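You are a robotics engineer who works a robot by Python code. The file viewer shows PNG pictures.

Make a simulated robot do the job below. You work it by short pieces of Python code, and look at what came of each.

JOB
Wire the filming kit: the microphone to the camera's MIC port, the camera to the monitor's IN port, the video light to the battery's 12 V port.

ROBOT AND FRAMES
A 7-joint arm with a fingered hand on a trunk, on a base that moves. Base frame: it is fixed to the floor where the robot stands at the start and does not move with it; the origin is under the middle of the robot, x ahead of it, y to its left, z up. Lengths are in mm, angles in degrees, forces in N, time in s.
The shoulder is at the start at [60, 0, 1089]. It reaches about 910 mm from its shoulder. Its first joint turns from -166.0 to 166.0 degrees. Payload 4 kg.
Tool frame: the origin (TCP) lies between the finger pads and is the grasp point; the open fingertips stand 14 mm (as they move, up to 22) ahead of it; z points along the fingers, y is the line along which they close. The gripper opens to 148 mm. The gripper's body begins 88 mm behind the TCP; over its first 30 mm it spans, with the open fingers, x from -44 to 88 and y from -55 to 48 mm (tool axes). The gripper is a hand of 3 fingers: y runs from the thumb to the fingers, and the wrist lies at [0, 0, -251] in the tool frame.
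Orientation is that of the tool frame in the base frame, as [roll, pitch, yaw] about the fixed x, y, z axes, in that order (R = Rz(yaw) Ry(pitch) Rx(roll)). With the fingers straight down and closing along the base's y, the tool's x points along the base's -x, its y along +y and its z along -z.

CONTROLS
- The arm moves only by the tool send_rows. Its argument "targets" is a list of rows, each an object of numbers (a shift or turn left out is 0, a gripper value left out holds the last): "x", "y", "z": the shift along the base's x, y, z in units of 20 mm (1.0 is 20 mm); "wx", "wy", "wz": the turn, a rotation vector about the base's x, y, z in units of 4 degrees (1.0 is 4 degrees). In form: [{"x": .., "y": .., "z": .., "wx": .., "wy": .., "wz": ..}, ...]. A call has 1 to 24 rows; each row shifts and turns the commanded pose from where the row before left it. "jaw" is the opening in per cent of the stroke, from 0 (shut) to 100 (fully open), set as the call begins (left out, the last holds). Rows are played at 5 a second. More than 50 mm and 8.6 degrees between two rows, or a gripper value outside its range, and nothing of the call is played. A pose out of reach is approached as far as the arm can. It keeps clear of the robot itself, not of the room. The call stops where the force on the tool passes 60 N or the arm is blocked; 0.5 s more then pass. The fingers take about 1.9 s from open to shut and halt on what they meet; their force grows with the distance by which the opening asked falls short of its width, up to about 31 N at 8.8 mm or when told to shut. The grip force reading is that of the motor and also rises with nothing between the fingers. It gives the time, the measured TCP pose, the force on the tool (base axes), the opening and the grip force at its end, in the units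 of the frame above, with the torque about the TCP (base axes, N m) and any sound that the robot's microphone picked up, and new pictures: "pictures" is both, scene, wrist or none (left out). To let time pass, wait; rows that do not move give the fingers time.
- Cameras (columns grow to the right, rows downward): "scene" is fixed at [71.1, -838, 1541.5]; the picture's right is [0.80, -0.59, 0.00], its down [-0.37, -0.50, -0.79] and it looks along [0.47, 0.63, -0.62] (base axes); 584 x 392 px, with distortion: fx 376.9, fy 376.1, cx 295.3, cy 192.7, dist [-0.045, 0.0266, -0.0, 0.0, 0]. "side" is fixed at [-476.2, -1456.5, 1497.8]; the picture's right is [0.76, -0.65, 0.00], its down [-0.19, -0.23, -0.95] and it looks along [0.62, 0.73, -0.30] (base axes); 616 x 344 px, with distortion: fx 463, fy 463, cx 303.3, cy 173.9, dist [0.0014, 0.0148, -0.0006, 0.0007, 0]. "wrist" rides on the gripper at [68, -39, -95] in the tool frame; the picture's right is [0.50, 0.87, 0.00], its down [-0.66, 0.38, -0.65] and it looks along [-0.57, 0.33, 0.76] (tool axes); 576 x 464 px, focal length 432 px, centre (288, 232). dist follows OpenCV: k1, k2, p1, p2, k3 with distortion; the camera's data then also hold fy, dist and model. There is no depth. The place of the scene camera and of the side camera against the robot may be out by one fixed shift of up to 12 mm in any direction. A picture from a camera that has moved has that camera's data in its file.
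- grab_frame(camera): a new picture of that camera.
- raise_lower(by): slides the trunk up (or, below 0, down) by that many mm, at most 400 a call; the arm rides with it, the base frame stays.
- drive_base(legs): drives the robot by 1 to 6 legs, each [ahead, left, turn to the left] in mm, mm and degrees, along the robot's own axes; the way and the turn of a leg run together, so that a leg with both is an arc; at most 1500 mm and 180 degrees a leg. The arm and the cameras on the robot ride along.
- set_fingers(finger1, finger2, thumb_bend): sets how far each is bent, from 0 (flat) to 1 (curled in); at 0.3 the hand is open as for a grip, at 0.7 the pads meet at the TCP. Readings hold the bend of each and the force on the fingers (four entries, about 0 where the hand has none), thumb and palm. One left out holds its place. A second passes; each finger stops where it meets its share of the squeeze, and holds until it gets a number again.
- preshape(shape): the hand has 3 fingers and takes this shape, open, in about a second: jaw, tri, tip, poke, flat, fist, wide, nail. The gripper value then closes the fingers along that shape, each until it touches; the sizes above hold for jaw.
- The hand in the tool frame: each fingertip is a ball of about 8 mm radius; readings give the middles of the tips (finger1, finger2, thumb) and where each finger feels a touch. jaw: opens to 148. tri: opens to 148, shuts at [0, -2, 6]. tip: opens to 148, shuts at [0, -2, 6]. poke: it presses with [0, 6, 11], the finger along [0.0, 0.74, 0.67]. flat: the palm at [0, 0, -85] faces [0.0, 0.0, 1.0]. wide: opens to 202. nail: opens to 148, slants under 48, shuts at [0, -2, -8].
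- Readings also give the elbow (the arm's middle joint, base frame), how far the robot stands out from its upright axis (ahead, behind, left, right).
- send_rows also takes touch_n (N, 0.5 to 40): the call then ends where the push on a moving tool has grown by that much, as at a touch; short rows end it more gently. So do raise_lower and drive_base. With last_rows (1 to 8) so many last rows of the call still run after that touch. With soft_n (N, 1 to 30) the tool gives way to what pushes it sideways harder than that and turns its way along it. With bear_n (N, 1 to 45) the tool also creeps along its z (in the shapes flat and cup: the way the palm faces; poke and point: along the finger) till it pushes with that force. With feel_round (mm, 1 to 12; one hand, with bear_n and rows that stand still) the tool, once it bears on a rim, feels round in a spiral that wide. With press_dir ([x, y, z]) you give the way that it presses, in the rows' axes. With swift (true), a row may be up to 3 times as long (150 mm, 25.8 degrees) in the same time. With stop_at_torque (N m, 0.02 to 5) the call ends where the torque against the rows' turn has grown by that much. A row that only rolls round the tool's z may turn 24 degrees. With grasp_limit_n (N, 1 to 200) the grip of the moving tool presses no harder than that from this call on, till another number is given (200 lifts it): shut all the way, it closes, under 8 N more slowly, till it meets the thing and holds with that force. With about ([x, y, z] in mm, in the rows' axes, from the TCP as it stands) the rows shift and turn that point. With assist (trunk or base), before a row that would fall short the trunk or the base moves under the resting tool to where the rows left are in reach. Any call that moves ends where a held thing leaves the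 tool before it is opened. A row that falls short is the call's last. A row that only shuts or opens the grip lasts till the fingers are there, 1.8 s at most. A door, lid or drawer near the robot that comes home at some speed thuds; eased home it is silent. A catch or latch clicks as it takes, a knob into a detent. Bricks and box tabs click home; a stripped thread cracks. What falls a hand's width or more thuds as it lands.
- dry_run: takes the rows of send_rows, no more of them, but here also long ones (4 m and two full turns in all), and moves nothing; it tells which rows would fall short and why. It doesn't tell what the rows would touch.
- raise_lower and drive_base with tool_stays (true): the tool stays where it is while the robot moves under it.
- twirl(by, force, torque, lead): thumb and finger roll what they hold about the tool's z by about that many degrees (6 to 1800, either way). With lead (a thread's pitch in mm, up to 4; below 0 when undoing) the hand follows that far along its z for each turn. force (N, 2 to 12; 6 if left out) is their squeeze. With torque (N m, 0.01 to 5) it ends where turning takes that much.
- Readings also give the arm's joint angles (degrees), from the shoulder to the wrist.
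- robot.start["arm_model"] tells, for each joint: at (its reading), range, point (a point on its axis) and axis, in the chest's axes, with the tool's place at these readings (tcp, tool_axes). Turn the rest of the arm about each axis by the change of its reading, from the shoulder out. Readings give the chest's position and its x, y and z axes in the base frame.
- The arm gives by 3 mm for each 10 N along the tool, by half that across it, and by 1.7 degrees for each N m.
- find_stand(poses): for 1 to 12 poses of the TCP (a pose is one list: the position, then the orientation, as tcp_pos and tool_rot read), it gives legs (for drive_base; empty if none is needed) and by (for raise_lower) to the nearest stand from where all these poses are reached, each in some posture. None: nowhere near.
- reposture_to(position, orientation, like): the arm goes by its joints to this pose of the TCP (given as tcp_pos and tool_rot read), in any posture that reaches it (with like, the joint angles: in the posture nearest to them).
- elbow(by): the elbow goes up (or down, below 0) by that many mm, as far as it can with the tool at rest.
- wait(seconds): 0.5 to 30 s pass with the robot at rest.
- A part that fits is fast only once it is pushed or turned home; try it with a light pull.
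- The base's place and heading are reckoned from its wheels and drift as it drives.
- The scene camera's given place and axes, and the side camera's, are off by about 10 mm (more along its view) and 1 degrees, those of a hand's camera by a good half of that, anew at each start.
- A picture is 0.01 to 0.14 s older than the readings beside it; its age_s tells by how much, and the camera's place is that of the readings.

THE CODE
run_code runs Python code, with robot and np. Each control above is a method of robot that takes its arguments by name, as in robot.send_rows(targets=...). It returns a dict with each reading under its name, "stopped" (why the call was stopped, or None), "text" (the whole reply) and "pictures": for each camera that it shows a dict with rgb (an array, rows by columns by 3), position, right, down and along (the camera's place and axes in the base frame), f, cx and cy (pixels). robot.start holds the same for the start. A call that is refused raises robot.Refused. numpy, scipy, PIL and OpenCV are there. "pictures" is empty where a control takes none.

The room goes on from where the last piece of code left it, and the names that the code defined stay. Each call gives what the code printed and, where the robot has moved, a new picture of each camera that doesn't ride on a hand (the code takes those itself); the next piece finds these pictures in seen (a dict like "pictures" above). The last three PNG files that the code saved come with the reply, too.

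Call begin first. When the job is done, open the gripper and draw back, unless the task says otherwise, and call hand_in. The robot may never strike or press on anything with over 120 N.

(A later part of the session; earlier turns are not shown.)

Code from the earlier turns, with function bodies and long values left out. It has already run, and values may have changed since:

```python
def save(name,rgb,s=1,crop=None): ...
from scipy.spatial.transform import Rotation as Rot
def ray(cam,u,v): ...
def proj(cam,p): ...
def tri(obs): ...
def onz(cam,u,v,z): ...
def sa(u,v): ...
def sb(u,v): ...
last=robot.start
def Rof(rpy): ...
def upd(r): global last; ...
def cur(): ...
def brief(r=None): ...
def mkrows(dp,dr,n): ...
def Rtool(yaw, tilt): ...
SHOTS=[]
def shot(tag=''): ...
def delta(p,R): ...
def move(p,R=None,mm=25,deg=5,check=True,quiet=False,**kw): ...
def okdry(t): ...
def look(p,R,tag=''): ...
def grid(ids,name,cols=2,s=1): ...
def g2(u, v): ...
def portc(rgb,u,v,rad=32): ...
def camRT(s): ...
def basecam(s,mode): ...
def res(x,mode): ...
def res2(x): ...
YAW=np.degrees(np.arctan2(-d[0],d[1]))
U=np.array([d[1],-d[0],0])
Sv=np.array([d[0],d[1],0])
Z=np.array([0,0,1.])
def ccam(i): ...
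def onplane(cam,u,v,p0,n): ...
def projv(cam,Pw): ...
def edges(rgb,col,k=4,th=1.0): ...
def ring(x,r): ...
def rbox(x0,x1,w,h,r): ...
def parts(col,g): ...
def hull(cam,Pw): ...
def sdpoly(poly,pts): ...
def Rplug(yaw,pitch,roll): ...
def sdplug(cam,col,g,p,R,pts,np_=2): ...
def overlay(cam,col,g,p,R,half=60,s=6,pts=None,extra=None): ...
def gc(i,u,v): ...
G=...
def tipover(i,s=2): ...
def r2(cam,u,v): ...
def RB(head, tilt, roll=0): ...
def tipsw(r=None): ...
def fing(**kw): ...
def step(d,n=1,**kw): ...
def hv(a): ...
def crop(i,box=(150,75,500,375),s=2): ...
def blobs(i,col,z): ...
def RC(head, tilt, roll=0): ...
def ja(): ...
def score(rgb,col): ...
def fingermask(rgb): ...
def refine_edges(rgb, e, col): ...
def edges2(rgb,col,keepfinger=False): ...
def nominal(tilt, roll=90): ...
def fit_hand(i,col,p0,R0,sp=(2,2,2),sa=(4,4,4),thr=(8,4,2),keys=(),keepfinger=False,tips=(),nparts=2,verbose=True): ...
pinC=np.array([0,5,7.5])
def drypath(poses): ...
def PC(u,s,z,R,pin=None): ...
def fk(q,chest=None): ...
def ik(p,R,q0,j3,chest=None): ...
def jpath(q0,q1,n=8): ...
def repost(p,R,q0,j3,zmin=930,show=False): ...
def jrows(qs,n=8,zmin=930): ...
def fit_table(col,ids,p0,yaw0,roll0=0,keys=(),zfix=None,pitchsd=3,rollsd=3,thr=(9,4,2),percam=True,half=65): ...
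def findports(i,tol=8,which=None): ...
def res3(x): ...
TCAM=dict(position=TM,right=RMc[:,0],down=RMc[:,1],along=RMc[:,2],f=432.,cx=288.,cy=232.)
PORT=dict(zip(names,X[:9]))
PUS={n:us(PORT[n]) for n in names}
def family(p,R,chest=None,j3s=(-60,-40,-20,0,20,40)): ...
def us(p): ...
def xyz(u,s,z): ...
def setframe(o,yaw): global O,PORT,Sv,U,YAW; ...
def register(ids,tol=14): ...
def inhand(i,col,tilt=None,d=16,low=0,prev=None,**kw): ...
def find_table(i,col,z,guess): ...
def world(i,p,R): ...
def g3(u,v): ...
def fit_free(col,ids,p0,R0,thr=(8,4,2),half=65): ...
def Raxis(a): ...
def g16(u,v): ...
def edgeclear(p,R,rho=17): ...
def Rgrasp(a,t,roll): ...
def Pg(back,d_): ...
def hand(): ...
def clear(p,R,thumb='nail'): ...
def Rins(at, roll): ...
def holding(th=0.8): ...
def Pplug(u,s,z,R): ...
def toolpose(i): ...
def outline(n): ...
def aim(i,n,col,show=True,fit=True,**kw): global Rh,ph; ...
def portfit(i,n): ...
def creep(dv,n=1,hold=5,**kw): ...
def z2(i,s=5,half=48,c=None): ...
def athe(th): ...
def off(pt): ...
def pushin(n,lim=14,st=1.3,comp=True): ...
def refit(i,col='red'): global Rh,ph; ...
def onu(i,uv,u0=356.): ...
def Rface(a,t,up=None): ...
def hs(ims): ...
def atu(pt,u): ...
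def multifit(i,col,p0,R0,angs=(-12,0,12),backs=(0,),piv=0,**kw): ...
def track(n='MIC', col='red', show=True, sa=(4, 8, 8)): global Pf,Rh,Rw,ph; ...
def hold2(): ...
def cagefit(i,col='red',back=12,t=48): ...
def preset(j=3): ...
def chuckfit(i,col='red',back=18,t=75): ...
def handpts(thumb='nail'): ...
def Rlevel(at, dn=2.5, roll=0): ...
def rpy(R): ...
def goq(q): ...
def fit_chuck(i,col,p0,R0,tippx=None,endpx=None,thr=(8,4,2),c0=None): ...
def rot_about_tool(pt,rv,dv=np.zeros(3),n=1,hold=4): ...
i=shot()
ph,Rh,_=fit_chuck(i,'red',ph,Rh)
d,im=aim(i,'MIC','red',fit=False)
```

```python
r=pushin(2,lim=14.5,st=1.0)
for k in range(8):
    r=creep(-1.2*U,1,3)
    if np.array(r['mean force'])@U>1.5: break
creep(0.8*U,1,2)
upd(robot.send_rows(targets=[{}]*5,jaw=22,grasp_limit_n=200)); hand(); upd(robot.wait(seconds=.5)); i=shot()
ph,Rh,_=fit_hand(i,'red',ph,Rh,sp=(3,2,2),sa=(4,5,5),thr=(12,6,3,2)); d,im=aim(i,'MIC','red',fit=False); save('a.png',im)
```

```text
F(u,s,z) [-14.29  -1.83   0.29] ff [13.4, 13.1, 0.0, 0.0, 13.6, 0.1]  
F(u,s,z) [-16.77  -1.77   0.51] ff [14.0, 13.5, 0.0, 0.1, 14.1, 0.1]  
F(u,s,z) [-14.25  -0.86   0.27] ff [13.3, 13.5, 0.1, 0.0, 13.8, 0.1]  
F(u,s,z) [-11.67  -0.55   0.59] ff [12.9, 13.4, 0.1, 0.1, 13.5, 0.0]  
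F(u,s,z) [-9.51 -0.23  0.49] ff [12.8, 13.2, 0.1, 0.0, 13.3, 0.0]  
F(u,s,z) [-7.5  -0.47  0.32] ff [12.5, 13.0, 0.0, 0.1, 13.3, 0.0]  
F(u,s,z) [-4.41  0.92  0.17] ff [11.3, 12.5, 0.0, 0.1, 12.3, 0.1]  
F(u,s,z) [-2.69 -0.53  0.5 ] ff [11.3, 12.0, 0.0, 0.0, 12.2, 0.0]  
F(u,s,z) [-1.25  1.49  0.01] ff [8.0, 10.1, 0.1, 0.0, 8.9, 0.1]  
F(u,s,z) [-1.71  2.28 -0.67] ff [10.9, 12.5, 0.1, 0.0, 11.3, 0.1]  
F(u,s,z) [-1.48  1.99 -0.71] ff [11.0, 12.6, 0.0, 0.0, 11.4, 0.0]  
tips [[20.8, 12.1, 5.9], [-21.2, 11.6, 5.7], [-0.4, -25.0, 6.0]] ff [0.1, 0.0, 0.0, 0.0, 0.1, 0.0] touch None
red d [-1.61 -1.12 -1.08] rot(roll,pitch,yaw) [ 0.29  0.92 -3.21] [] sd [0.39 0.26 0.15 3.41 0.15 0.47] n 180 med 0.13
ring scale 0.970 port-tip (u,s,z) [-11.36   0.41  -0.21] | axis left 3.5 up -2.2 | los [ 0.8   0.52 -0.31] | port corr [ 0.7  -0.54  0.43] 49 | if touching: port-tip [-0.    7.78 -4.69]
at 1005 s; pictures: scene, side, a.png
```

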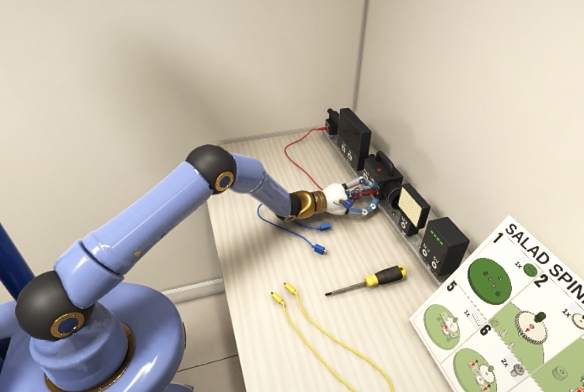

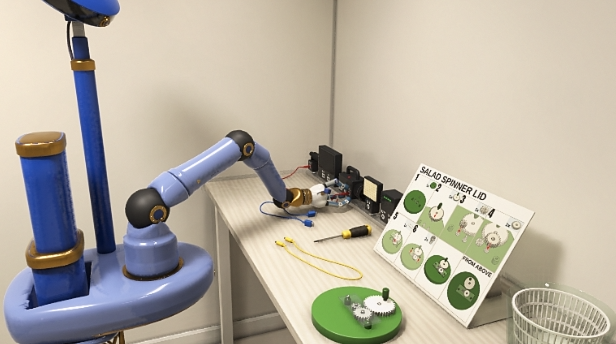

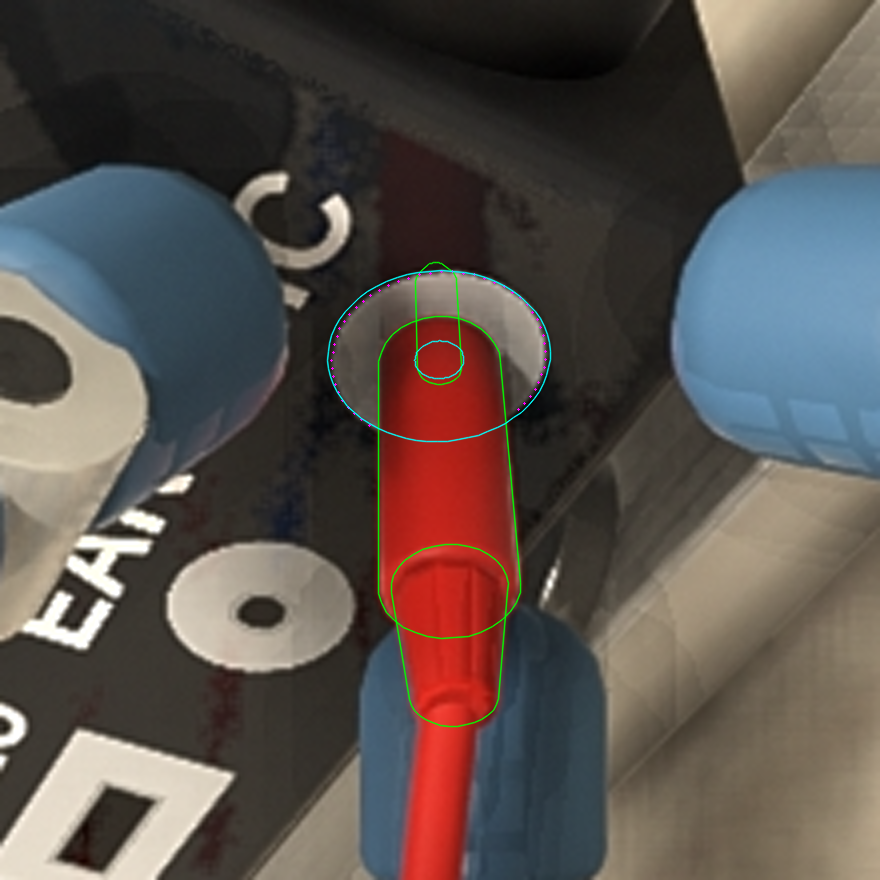

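```python
p,R=cur(); move(p-U*8+Z*8,R,mm=3,touch_n=3)
move(p-U*18+Z*50,R,mm=6,touch_n=3); i0=shot()
move(p-U*60+Z*85,Rot.from_rotvec(Sv*20,degrees=True).as_matrix()@R,mm=10,touch_n=3); ja()
upd(robot.send_rows(targets=[{}]*5,jaw=70))
# side view: camera to the right of the plug, looking left along the face
def camlook(cpos,target,downhint):
    al=target-cpos; al/=np.linalg.norm(al); dn=downhint-al*(downhint@al); dn/=np.linalg.norm(dn)
    Rc=np.c_[np.cross(dn,al),dn,al]; Rt=np.c_[TCAM['right'],TCAM['down'],TCAM['along']]
    R=Rc@Rt.T; R=Rot.from_matrix(R).as_matrix(); return cpos-R@TCAM['position'],R
upd(robot.wait(seconds=.5)); i1=shot()
grid([i0,i1],'a.png',2,1.6)
```

```text
t 1006.5 p [742.7, -282.5, 908.7] rot [-94.1, 0.1, -106.9] F [-0.2, -0.3, 0.2] T [0.01, 0.02, -0.04] w 32.8 g 0.0 stop None
t 1008.6 p [735.4, -279.4, 950.6] rot [-94.1, 0.1, -106.9] F [-0.1, -0.1, 0.5] T [0.01, -0.04, -0.01] w 32.8 g 0.0 stop None
t 1011.3 p [693.4, -264.1, 984.3] rot [-114.0, 0.7, -107.2] F [0.1, -0.5, -1.0] T [0.06, -0.01, 0.03] w 32.8 g 0.1 stop None
J [-27.2, 39.2, 6.0, 93.0, -117.3, 33.0, -48.1] elbow [ 296.01 -188.15 1276.77]
at 1014 s; pictures: scene, side, a.png
```

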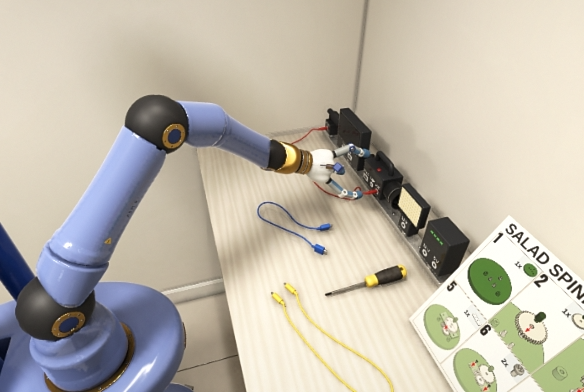

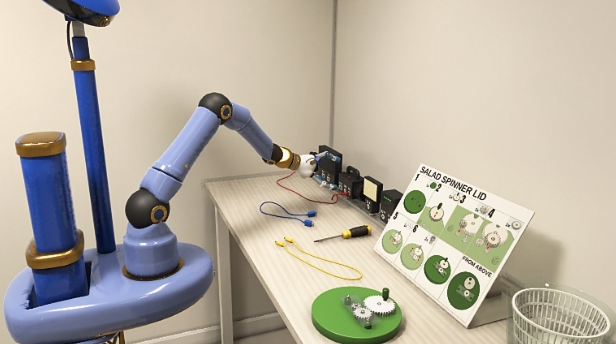

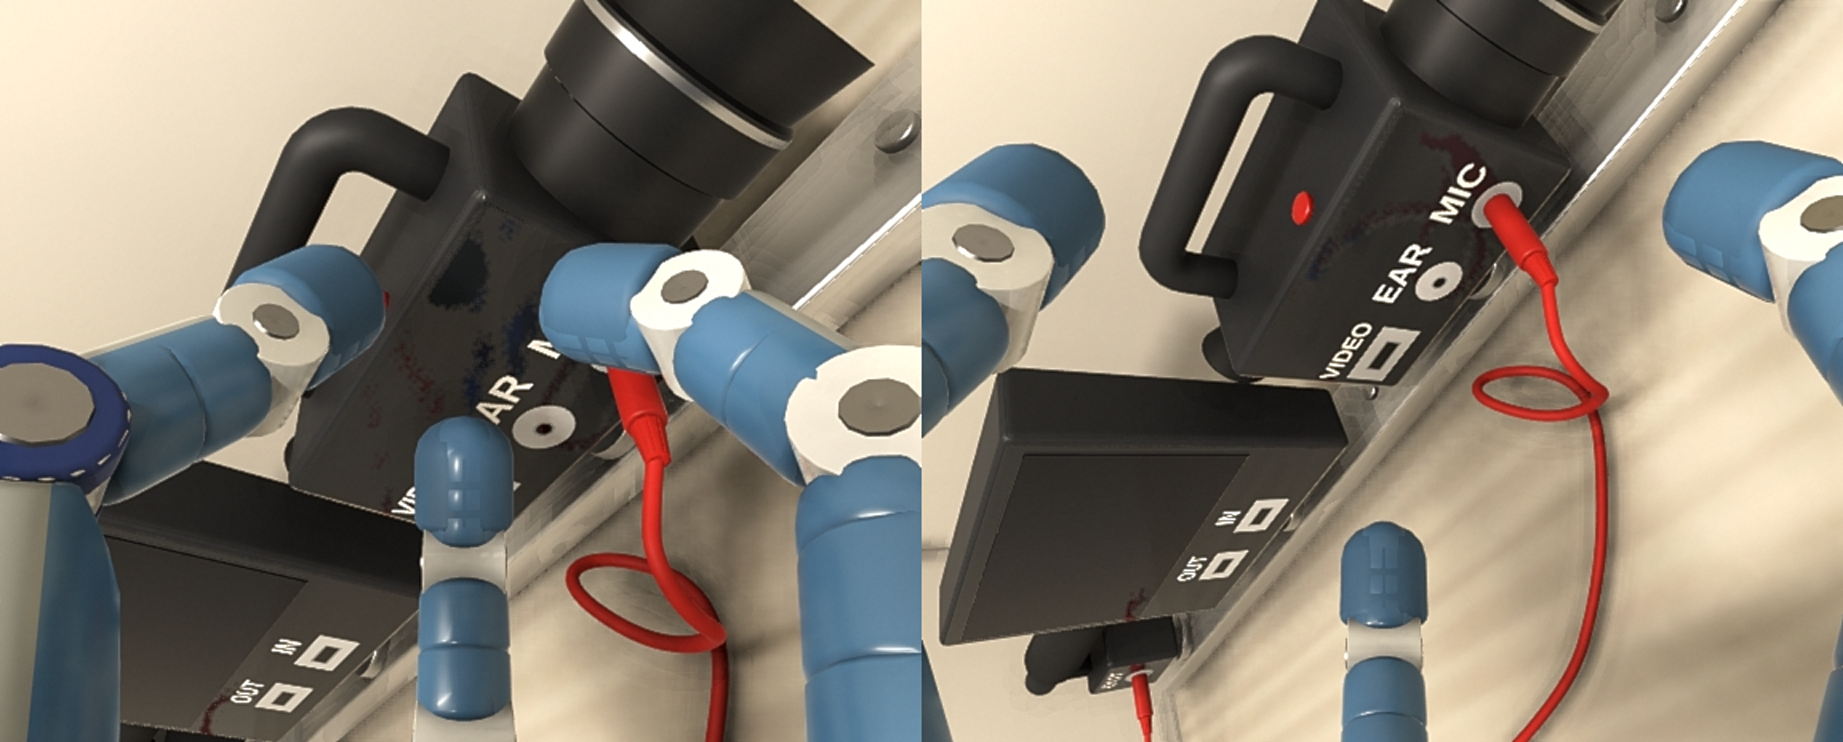

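```python
pw,Rw,im=fit_free('red',[i0,i1],PORT['MIC']-0.7*U,np.c_[U,Sv,Z]); print('gap',PUS['MIC']-us(pw))
c=ccam(i1); print([us(tri([(ccam(i0),*g16(*a_)),(ccam(i1),*g16(*b_))])[0]).round(0) for a_,b_ in [((570,580),(1478,385)),((722,632),(1605,395))]])
move(xyz(690,-60,960),RC(YAW,45),mm=12,deg=4); ja()
fing(finger1=0.5,finger2=0.5); fing(thumb_bend=0.7); fing(thumb_bend=1.0); fing(finger1=0.58,finger2=0.58)
ia=look(xyz(650,-85,900),RC(YAW,38)); ib=look(xyz(600,-170,905),RC(-50,35))
grid([ia,ib],'a.png',2,1.6); print(G['blue'],pinC)
```

```text
red us [826.48 -27.48 899.78] head -17.1 droop 2.0 off [ 0.  -0.8 -0.2  0.   0.8  0.2] n [96, 105]
gap [-1.21  0.13  0.47]
[array([797.,  27., 881.]), array([770.,  -4., 865.])]
t 1015.5 p [634.5, -273.3, 961.3] rot [-135.1, 0.4, -108.9] F [0.1, -0.5, 0.0] T [0.01, 0.01, 0.02] w 104.0 g 0.0 stop None
J [-19.1, 33.2, 14.1, 94.0, -69.8, 28.8, -95.0] elbow [ 281.84 -220.98 1301.47]
bend [0.5, 0.5, 0.42] tips [[38.6, 23.0, 5.6], [-39.3, 23.4, 6.1], [-0.1, -60.1, 5.9]] ff [0.1, 0.0, 0.0, 0.0, 0.1, 0.0] g 0.0 F [-0.4, 0.1, -0.2] None
bend [0.5, 0.5, 0.69] tips [[38.6, 23.0, 5.6], [-39.3, 23.4, 6.1], [-0.1, -10.2, 6.1]] ff [0.0, 0.1, 0.0, 0.1, 0.1, 0.0] g 0.0 F [0.1, -0.2, 0.1] None
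bend [0.5, 0.5, 1.0] tips [[38.6, 23.0, 5.6], [-39.3, 23.4, 6.1], [0.1, 26.9, -38.5]] ff [0.0, 0.0, 0.0, 0.0, 0.1, 0.0] g 0.2 F [-0.1, -0.2, 0.7] None
bend [0.57, 0.57, 1.0] tips [[28.8, 16.2, 6.1], [-27.8, 15.9, 5.3], [-0.7, 27.7, -38.1]] ff [0.0, 0.1, 0.0, 0.1, 0.0, 0.0] g 0.1 F [0.3, 0.0, 0.0] None
t 1020.9 p [589.3, -285.0, 899.2] rot [-141.9, -0.1, -108.8] F [0.4, 0.1, -0.1] T [0.01, 0.0, 0.02] w 37.7 g 0.0 stop None
260 [-17.5, 33.6, 13.6, 101.9, -69.7, 25.3, -93.2] [-75.2, -290.5, 1037.0]
t 1023.1 p [514.2, -347.0, 904.6] rot [-145.2, 0.1, -139.7] F [-0.1, 1.1, -0.2] T [-0.05, 0.01, 0.04] w 38.3 g 0.0 stop None
261 [-19.7, 28.7, 10.2, 106.9, -58.7, 41.0, -76.3] [-75.2, -290.5, 1037.0]
{'L': 25.5, 'W': 20.45, 'H': 10.17, 'b0': 3.8, 'b1': 2.7, 'bl': 10, 'pw': 14, 'ph': 4.5, 'pl': 9} [0.  5.  7.5]
at 1024 s; pictures: scene, side, a.png
```

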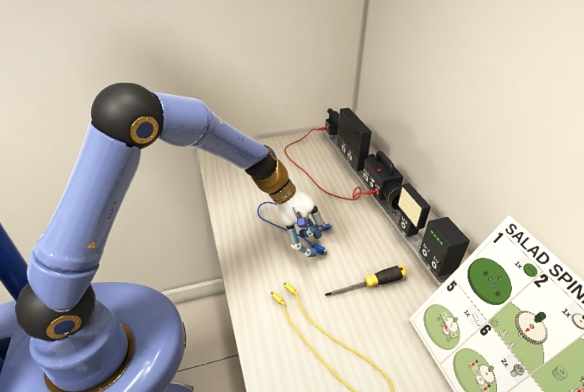

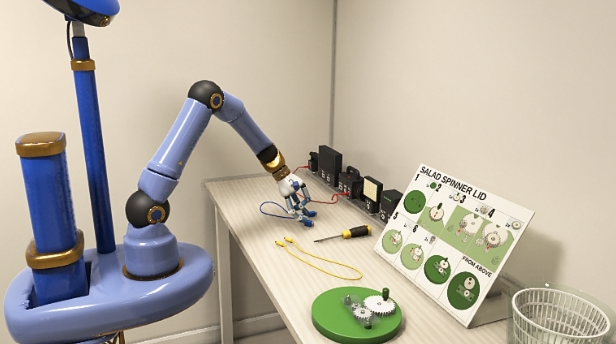

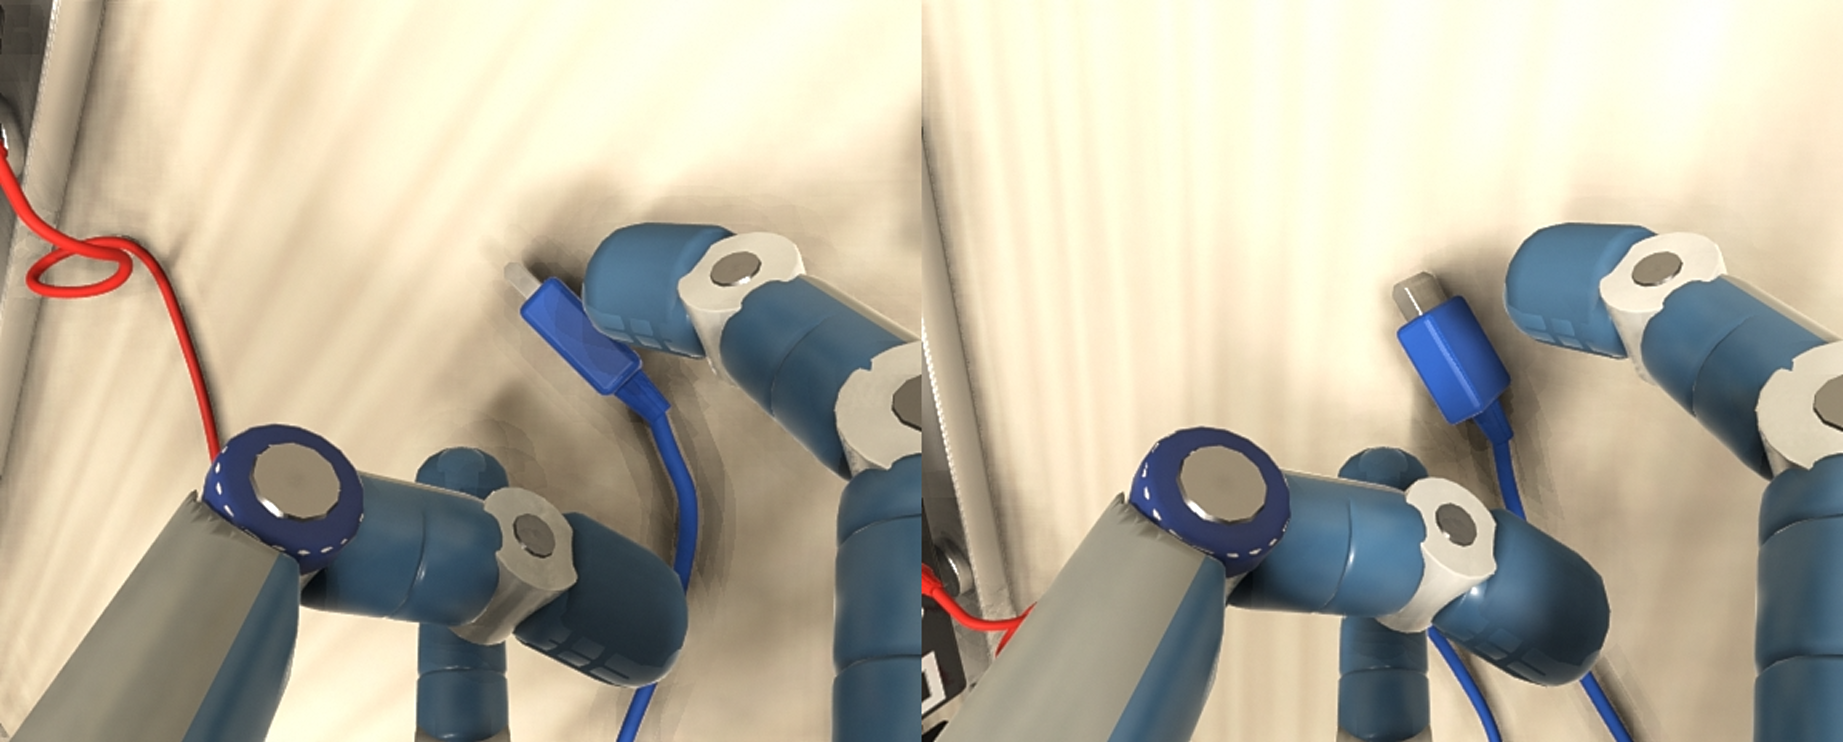

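```python
xa,im=fit_table('blue',[ia],onz(ccam(ia),*g16(540,300),861),-19.6,roll0=115,zfix=861.5,pitchsd=3,rollsd=8,thr=(12,8,4,2))
xb,imb=fit_table('blue',[ib],onz(ccam(ib),*g16(1432,318),861),-60,roll0=90,zfix=860.8,pitchsd=3,rollsd=8,thr=(12,8,4,2))
save('a.png',hs([im[0],imb[0]]))
cp,cR=np.array(last['chest position']),np.array(last['chest axes']).T
for n in ('VID','IN'):
  R=RC(YAW,40,-85); p=PORT[n]-17*U-R@pinC; print(n,'wrist',us(p-251*R[:,2]))
  for dz,du,ds in ((0,0,0),(0,0,200),(50,10,350)):
    print(dz,du,ds); family(p,R,(cp+dz*Z+du*U+ds*Sv,cR),(-30,0,30))
```

```text
blue p [ 595.74 -291.59  861.65] us [658.57 -88.8  861.62] ypr [-19.84   0.57 111.84] {} med 0.31 n 153
blue p [ 526.39 -352.95  860.86] us [ 612.73 -169.24  860.83] ypr [-68.88   0.02  89.06] {} med 0.11 n 203
VID wrist [646.19 246.01 917.62]
0 0 0
-30 [ -47.   93.  -30.   13.  -56.   77. -162.] err 101.4 elbow [324. -71. 986.]
0 [ -44.   92.   -0.   13.  -87.   81. -161.] err 101.4 elbow [324. -71. 986.]
30 [ -41.   93.   30.   13. -117.   84. -162.] err 101.4 elbow [324. -71. 986.]
0 0 200
-30 [ -35.   95.  -30.   13.  -58.   77. -161.] err 7.3 elbow [366.  72. 977.]
0 [ -32.   94.   -0.   13.  -89.   80. -160.] err 7.4 elbow [366.  72. 977.]
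30 [ -28.   95.   30.   13. -119.   83. -161.] err 7.4 elbow [366.  72. 977.]
50 10 350
-30 [ -34.   81.  -30.   58.  -75.   58. -130.] err 0.0 elbow [ 383.  221. 1107.]
0 [ -20.   78.    0.   58. -102.   73. -130.] err 0.0 elbow [ 410.  160. 1124.]
30 [  -5.   81.   30.   58. -128.   87. -136.] err 0.0 elbow [ 428.   96. 1107.]
IN wrist [646.25 364.15 917.43]
0 0 0
-30 [ -53.   92.  -30.   13.  -56.   75. -163.] err 167.4 elbow [300. -48. 991.]
0 [ -50.   92.   -0.   13.  -86.   78. -162.] err 167.4 elbow [300. -48. 991.]
30 [ -46.   92.   30.   13. -116.   82. -162.] err 167.5 elbow [300. -48. 991.]
0 0 200
-30 [ -42.   94.  -30.   13.  -57.   78. -162.] err 59.8 elbow [341. 109. 982.]
0 [ -39.   93.   -0.   13.  -87.   81. -161.] err 59.8 elbow [341. 109. 982.]
30 [ -36.   94.   30.   13. -117.   84. -162.] err 59.8 elbow [341. 109. 982.]
50 10 350
-30 [ -36.   94.  -30.   25.  -61.   73. -151.] err 0.0 elbow [ 373.  228. 1030.]
0 [ -30.   93.    0.   25.  -91.   79. -149.] err 0.0 elbow [ 383.  213. 1035.]
30 [ -23.   94.   30.   25. -121.   86. -151.] err 0.0 elbow [ 391.  196. 1030.]
at 1024 s; pictures: a.png
```

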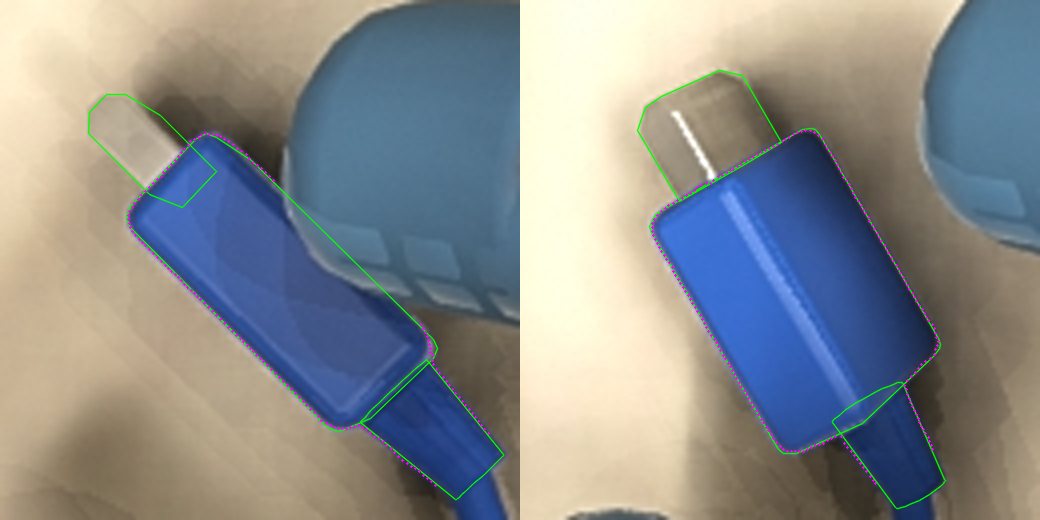

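```python
move(xyz(660,-60,965),RC(YAW,40,-15)); ja()
r=upd(robot.raise_lower(by=50,tool_stays=True))
r=upd(robot.drive_base(legs=[[16,400,0]],tool_stays=True)); brief(); ja(); print(us(np.r_[last['robot x, y, heading'][:2],0]),last['robot x, y, heading'])
family(*cur(),None,(-30,0,30))
```

```text
t 1025.7 p [607.2, -263.5, 966.1] rot [-139.9, -15.1, -108.9] F [-0.1, 0.6, 0.4] T [0.02, -0.01, -0.02] w 38.0 g 0.0 stop None
J [-23.9, 35.1, 16.4, 88.6, -63.6, 47.9, -108.7] elbow [ 280.35 -206.06 1291.17]
t 1036.0 p [606.0, -267.7, 965.4] rot [-139.8, -15.0, -108.9] F [-0.4, 0.0, -0.5] T [0.01, 0.01, 0.0] w 38.1 g 0.1 stop None
J [19.1, 25.6, 5.3, 114.2, -119.3, 4.4, -82.5] elbow [ 268.31   34.83 1373.87]
[37.92 93.99 -0.03] [67.2, 81.6, -18.3]
-30 [-10.  29. -30. 114. 106.  10.  60.] err 0.0 elbow [ 287.  106. 1367.]
0 [  15.   25.    0.  114. -145.    3.  -56.] err 0.0 elbow [ 270.   46. 1374.]
30 [  40.   29.   30.  114. -104.   14. -104.] err 0.0 elbow [ 256.  -14. 1367.]
at 1036 s; pictures: scene, side
```

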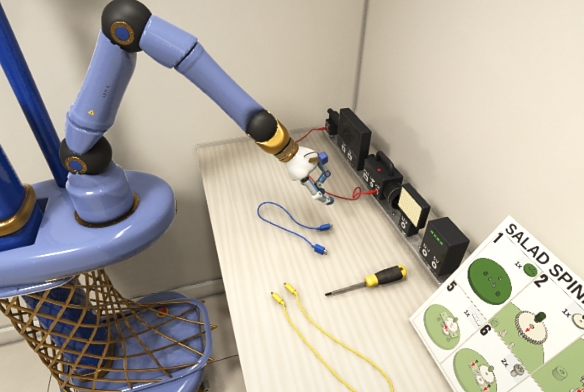

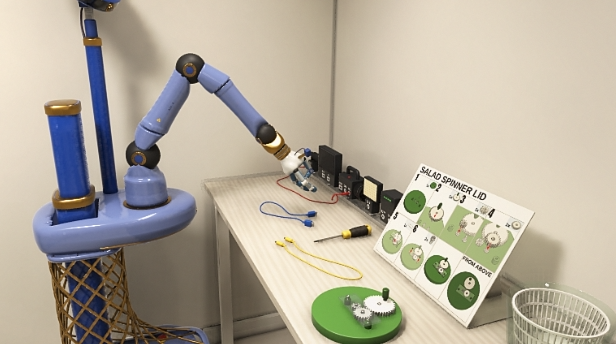

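```python
for ro in (8,0,-30):
    R=RC(-19.8,42,ro); print(ro); family(xyz(643,-88,862)-R@pinC,R,None,(0,20,40,60))
for n in ('VID','IN'):
    R=RC(YAW,45,-85); p=PORT[n]-17*U-R@pinC; print(n,'wrist',us(p-251*R[:,2])); family(p,R,None,(0,20,40))
```

```text
8
0 [ 29.  39.   0. 112. 108.  25.  53.] err 0.0 elbow [ 311.  -24. 1323.]
20 [ 45.  41.  20. 112. 112.  15.  42.] err 0.0 elbow [ 283.  -74. 1317.]
40 [ 60.  48.  40. 112. 164.   5. -18.] err 0.0 elbow [ 251. -129. 1293.]
60 [  74.   61.   60.  112. -111.   16. -116.] err 0.0 elbow [ 214. -190. 1236.]
0
0 [ 25.  38.   0. 115. 127.  20.  33.] err 0.0 elbow [ 312.   -9. 1329.]
20 [ 42.  40.  20. 115. 149.  13.   4.] err 0.0 elbow [ 287.  -60. 1323.]
40 [  58.   46.   40.  115. -156.   12.  -61.] err 0.0 elbow [ 259. -117. 1300.]
60 [  71.   59.   60.  115. -123.   24. -106.] err 0.0 elbow [ 225. -181. 1243.]
-30
0 [  12.   39.    0.  121. -153.   32.  -52.] err 0.0 elbow [ 335.   42. 1323.]
20 [  29.   41.   20.  121. -145.   38.  -70.] err 0.0 elbow [ 322.  -18. 1316.]
40 [  46.   48.   40.  121. -140.   46.  -86.] err 0.0 elbow [ 304.  -85. 1290.]
60 [  60.   63.   60.  121. -139.   59. -105.] err 0.0 elbow [ 279. -160. 1225.]
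VID wrist [629.27 231.15 916.32]
0 [ -14.   72.    0.   73. -113.   70. -119.] err 0.0 elbow [ 418.  175. 1158.]
20 [  -2.   74.   20.   73. -128.   80. -125.] err 0.0 elbow [ 430.  119. 1148.]
40 [   9.   80.   40.   73. -144.   89. -135.] err 0.0 elbow [ 435.   66. 1118.]
IN wrist [629.33 349.29 916.14]
0 [ -26.   78.    0.   57. -101.   74. -130.] err 0.0 elbow [ 402.  238. 1120.]
20 [ -16.   80.   20.   57. -119.   83. -134.] err 0.0 elbow [ 419.  198. 1113.]
40 [  -7.   85.   40.   57. -137.   92. -140.] err 0.0 elbow [ 430.  159. 1089.]
at 1036 s; pictures: none, as the robot has not moved
```

```python
q,e=ik(xyz(650,-75,945),RC(YAW,40,-10),[55,45,52,115,-120,25,-100],52); print(q.round(0),e); goq(q)
ia=look(xyz(652,-88,895),RC(YAW,40,3)); ja()
save('a.png',SHOTS[ia]['cam']['rgb'],2)
xa,im=fit_table('blue',[ia],xa[:3],xa[3],roll0=112,zfix=861.6,pitchsd=3,rollsd=6,thr=(24,12,4,2)); save('b.png',im[0])
```

```text
[  60.   39.   52.  115. -105.   21. -111.] 2.0082720576956764e-10
t 1037.7 p [592.3, -277.5, 945.0] rot [-140.0, -10.0, -108.9] F [-0.3, -0.4, -0.1] T [-0.01, -0.01, 0.02] w 38.0 g 0.1 stop None
J [57.2, 36.7, 47.8, 114.9, -105.4, 17.9, -109.7] elbow [ 241.46  -79.22 1340.57]
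t 1038.7 p [589.1, -286.4, 896.8] rot [-139.8, 2.7, -108.5] F [-0.5, 0.8, 0.1] T [0.03, 0.0, 0.02] w 37.9 g 0.0 stop None
262 [60.7, 45.6, 45.0, 111.0, -103.3, 6.9, -113.0] [65.8, 77.9, 1085.3]
J [60.7, 45.6, 45.0, 111.0, -103.3, 6.9, -113.0] elbow [ 244.86 -123.92 1303.77]
blue p [ 594.56 -292.93  861.81] us [657.89 -90.45 861.78] ypr [-17.63   1.53 115.18] {} med 0.3 n 156
at 1039 s; pictures: scene, side, a.png, b.png
```

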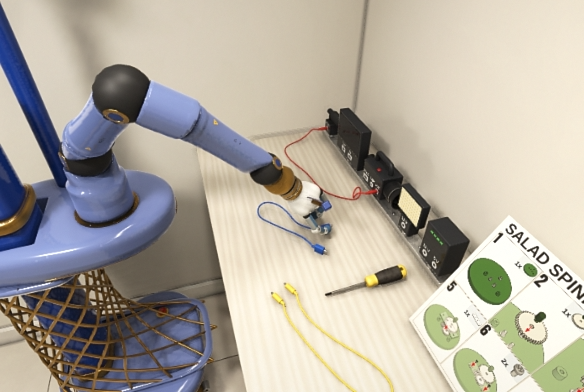

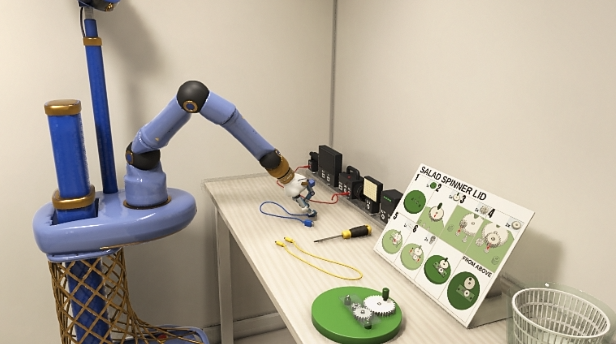

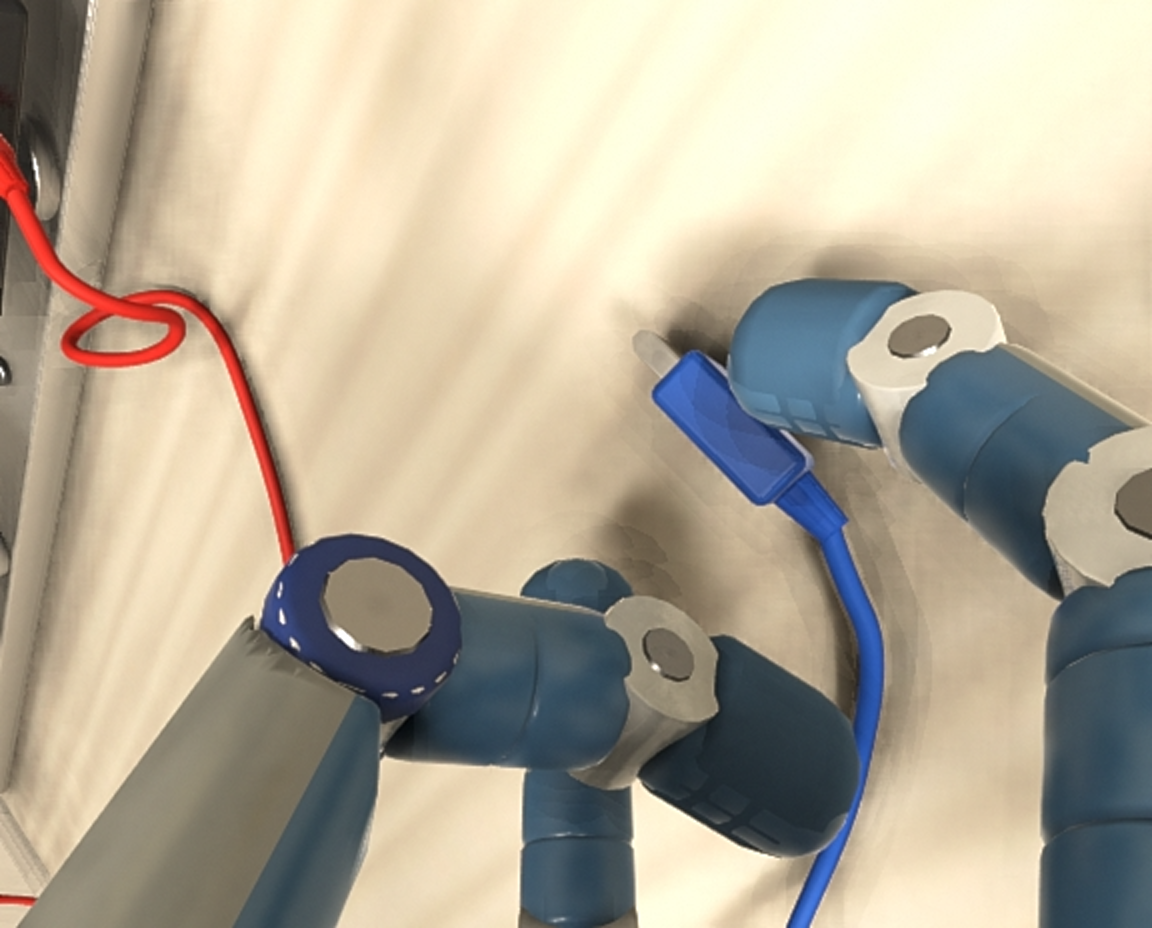

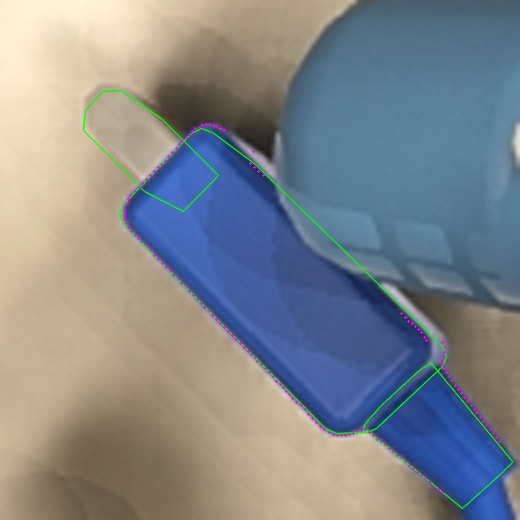

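```python
TILT=42; hd=-18.5; pf=xa[:3].copy(); R=RC(hd,TILT,0)
fing(finger1=0.63,finger2=0.63)
move(pf-17*hv(hd)+[0,0,16]-R@pinC,R,mm=6,touch_n=3); ja()
move(pf-17*hv(hd)+[0,0,3]-R@pinC,R,mm=3,touch_n=2.5); upd(robot.wait(seconds=.5)); i0=shot(); hand()
p_,R_,im=fit_hand(i0,'blue',R.T@(pf-cur()[0]),R.T@Rplug(hd,0,114),sp=(2,2,2),sa=(6,3,3),thr=(12,8,4,2)); pw,Rw=world(i0,p_,R_); p,R=cur()
print(us(pw),'pinch',us(p+R@pinC)); ja(); save('a.png',im)
```

```text
bend [0.63, 0.63, 0.99] tips [[17.9, 10.1, 6.6], [-18.3, 10.1, 5.8], [-0.7, 27.7, -38.1]] ff [0.1, 0.1, 0.0, 0.0, 0.1, 0.0] g 0.1 F [-0.9, 0.1, -1.4] None
t 1042.1 p [580.0, -288.1, 886.9] rot [-138.2, 0.2, -108.6] F [-0.2, 0.0, -0.2] T [-0.04, 0.04, 0.01] w 35.6 g 0.1 stop None
J [68.7, 52.5, 55.2, 114.3, -119.8, 16.8, -104.9] elbow [ 227.39 -155.75 1274.87]
t 1043.4 p [577.9, -286.4, 874.4] rot [-137.7, 0.1, -108.6] F [-0.7, 0.3, -1.2] T [0.05, 0.0, -0.03] w 35.6 g 0.0 stop None
tips [[17.9, 10.1, 6.6], [-18.3, 10.1, 5.8], [-0.7, 27.7, -38.1]] ff [0.1, 0.0, 0.1, 0.0, 0.0, 0.0] touch None
blue d [0.04 1.49 0.18] rot(roll,pitch,yaw) [ 0.5  -0.28 -0.5 ] [] sd [0.15 0.52 0.09 0.34 0.18 0.8 ] n 194 med 0.22
[657.99 -91.23 863.16] pinch [641.02 -89.53 865.66]
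J [70.5, 56.2, 57.0, 115.2, -125.2, 19.6, -102.8] elbow [ 224.84 -171.2  1258.27]
at 1044 s; pictures: scene, side, a.png
```

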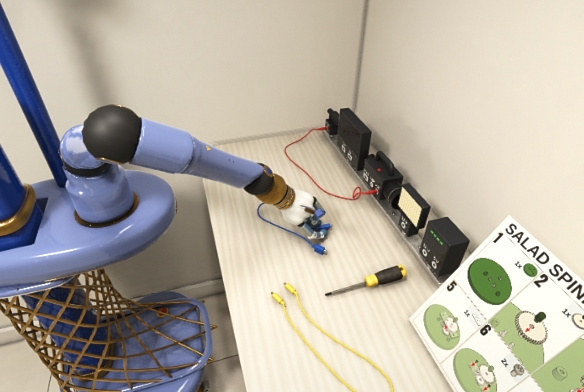

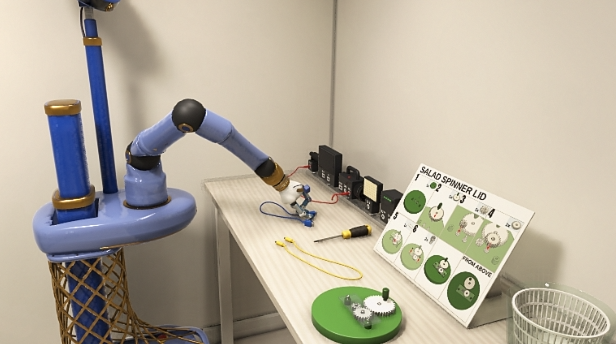

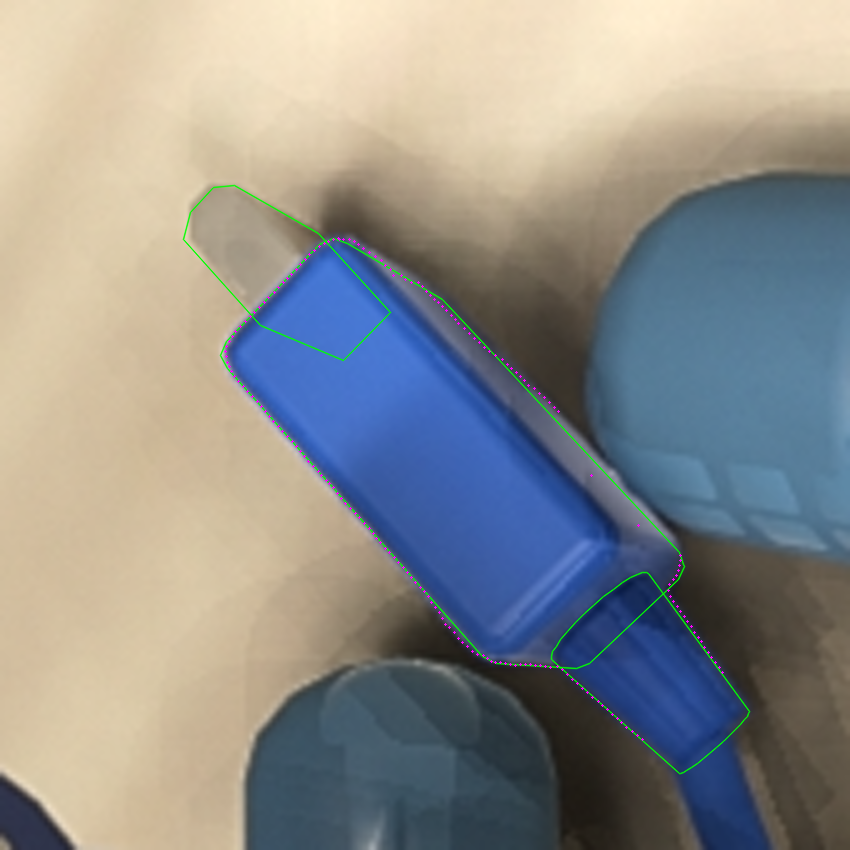

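```python
import inspect
print(G)
print(last['text'])
i=shot('straddle'); save('a.png',SHOTS[i]['cam']['rgb'],2)
```

```text
{'red': {'L': 25.4, 'r': 4.85, 'b0': 4.0, 'b1': 2.85, 'bl': 10, 'pr': 1.75, 'pl': 14}, 'yel': {'L': 24.8, 'r': 5.75, 'b0': 3.8, 'b1': 2.4, 'bl': 10, 'pr': 2.75, 'pl': 9.5}, 'blue': {'L': 25.5, 'W': 20.45, 'H': 10.17, 'b0': 3.8, 'b1': 2.7, 'bl': 10, 'pw': 14, 'ph': 4.5, 'pl': 9}}
time: 1043.9
tcp_pos: [577.6, -286.2, 874.6]
tool_rot: [-137.7, 0.1, -108.6]
ft_force: [0.3, 0.8, 0.3]
mean force: [-0.25, -0.09, 0.14]
ft_torque: [0.01, 0.02, 0.0]
width: 35.5
grip_force: 0.0
shape: fingers
bend: [0.63, 0.63, 1.0]
finger forces: [0.1, 0.0, 0.1, 0.0, 0.0, 0.0]
fingertips: [[17.9, 10.1, 6.6], [-18.3, 10.1, 5.8], [-0.7, 27.7, -38.1]]
joint angles: [70.5, 56.2, 57.0, 115.2, -125.2, 19.6, -102.8]
elbow: [158.6, -229.7, 1258.3]
trunk travel left (down, up): [-520.0, 70.0]
robot x, y, heading: [67.2, 81.6, -18.3]
stands out: [610.0, 308.0, 313.0, 343.0]
chest position: [65.8, 77.9, 1085.3]
chest axes: [[0.9481, -0.3181, 0.0], [0.3181, 0.9481, 0.0], [0.0, 0.0, 1.0]]
at 1044 s; pictures: a.png
```

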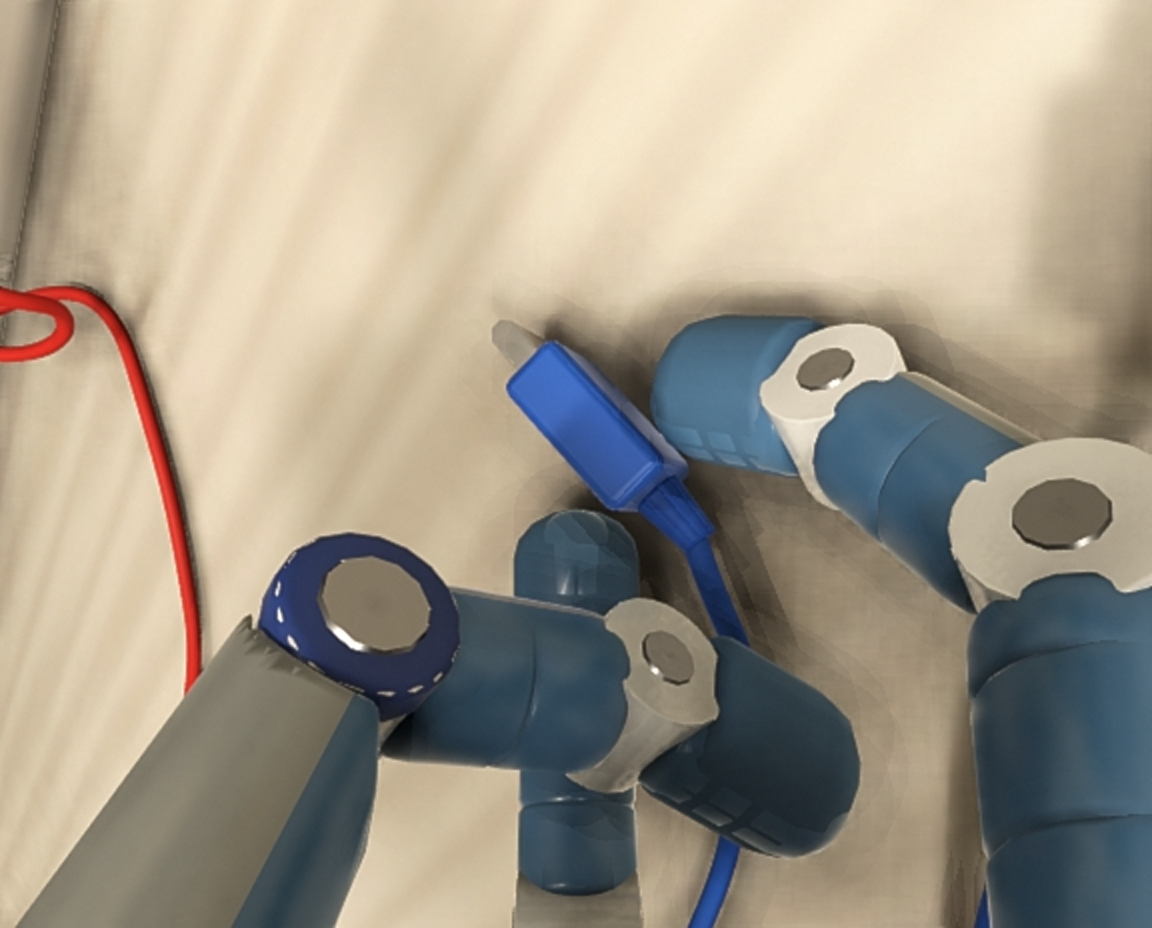

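```python
p,R=cur(); print(us(p+R@pinC))
step([0,0,-3],2,touch_n=2)
p,R=cur(); print(us(p+R@pinC))
fing(finger1=0.67,finger2=0.67)
fing(finger1=0.7,finger2=0.7)
fing(finger1=0.7,finger2=0.7)
i=shot('closed'); save('a.png',SHOTS[i]['cam']['rgb'],2)
```

```text
[641.02 -89.53 865.66]
t 1044.6 p [576.7, -287.3, 870.8] rot [-137.7, 0.0, -108.6] F [-0.2, 0.1, -0.5] T [-0.02, 0.0, 0.03] w 35.5 g 0.0 stop None
[640.52 -90.87 861.86]
bend [0.67, 0.67, 1.0] tips [[12.7, 6.0, 6.0], [-11.8, 7.6, 6.7], [-0.7, 27.7, -38.1]] ff [3.1, 3.0, 0.0, 0.0, 0.0, 0.0] g 3.3 F [-0.4, 0.2, -0.1] None
bend [0.64, 0.69, 1.0] tips [[16.3, 5.3, 9.4], [-6.1, 4.6, 7.5], [0.2, 28.5, -38.0]] ff [6.6, 6.8, 0.1, 0.0, 0.0, 0.0] g 6.6 F [0.7, 0.2, -0.3] None
bend [0.7, 0.64, 1.0] tips [[4.9, 7.3, 4.8], [-17.6, 6.9, 6.8], [0.2, 28.5, -38.0]] ff [8.3, 8.3, 0.1, 0.0, 0.0, 0.0] g 8.3 F [-0.3, 0.2, 0.7] None
at 1048 s; pictures: scene, side, a.png
```

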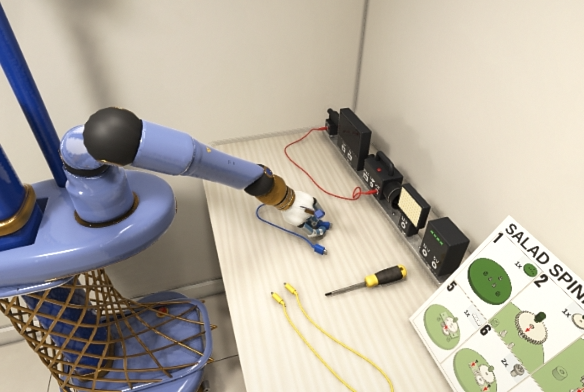

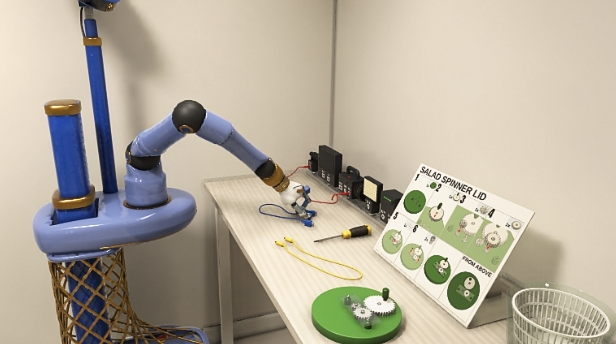

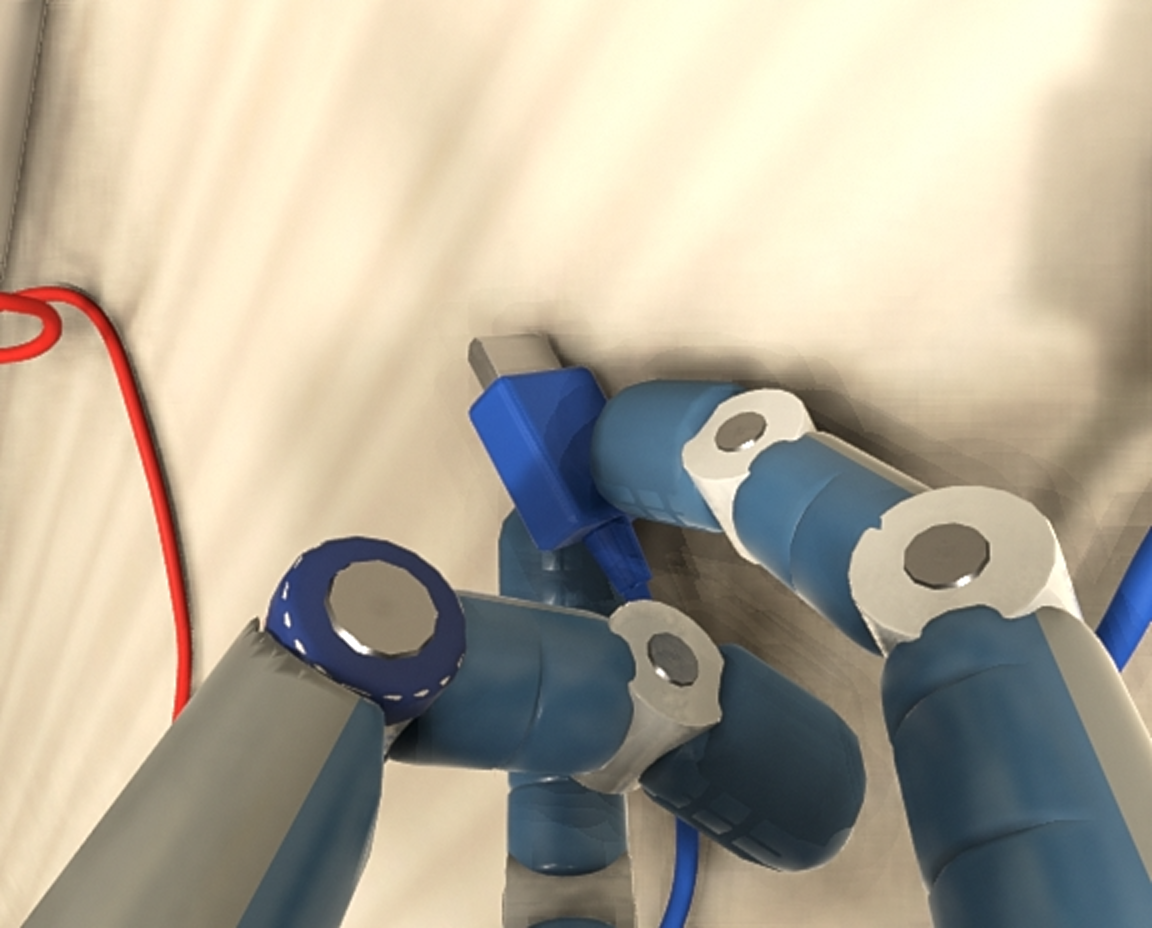

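```python
upd(robot.wait(seconds=0.5)); hand(); print(last['bend'])
fing(finger1=0.7,finger2=0.7)
upd(robot.wait(seconds=0.5)); hand(); print(last['bend'])
i=shot('closed2'); ph,Rh,im=inhand(i,'blue',42,d=16)
save('a.png',hs([SHOTS[i]['cam']['rgb'],im]),1.3)
```

```text
tips [[4.9, 7.3, 4.8], [-17.6, 6.9, 6.8], [0.2, 28.5, -38.0]] ff [8.2, 8.3, 0.0, 0.0, 0.1, 0.0] touch [[-1.3, 7.9, 6.4], [-12.6, 7.4, 6.3], None]
[0.7, 0.64, 1.0]
bend [0.66, 0.66, 1.0] tips [[11.9, 8.9, 8.1], [-10.0, 6.2, 10.6], [-0.6, 28.0, -40.2]] ff [8.1, 6.2, 0.0, 0.1, 0.0, 0.0] g 7.5 F [0.0, -1.4, 1.6] None
tips [[3.8, 12.0, 4.7], [-11.8, 1.0, 10.0], [0.3, 27.4, -38.2]] ff [10.2, 7.8, 0.0, 0.0, 0.0, 0.1] touch [[1.4, 11.2, 9.4], [-7.6, 4.1, 7.9], None]
[0.69, 0.66, 1.0]
blue d [ 0.97 -5.8   7.03] rot(roll,pitch,yaw) [  6.   -19.68  -7.25] [] sd [0.76 1.51 0.94 1.44 2.05 2.66] n 51 med 0.82
  pinch 19.0 behind front; axis left -0.8, up -3.1 of tips; yaw -19.4, nose up -8.1
at 1051 s; pictures: scene, side, a.png
```

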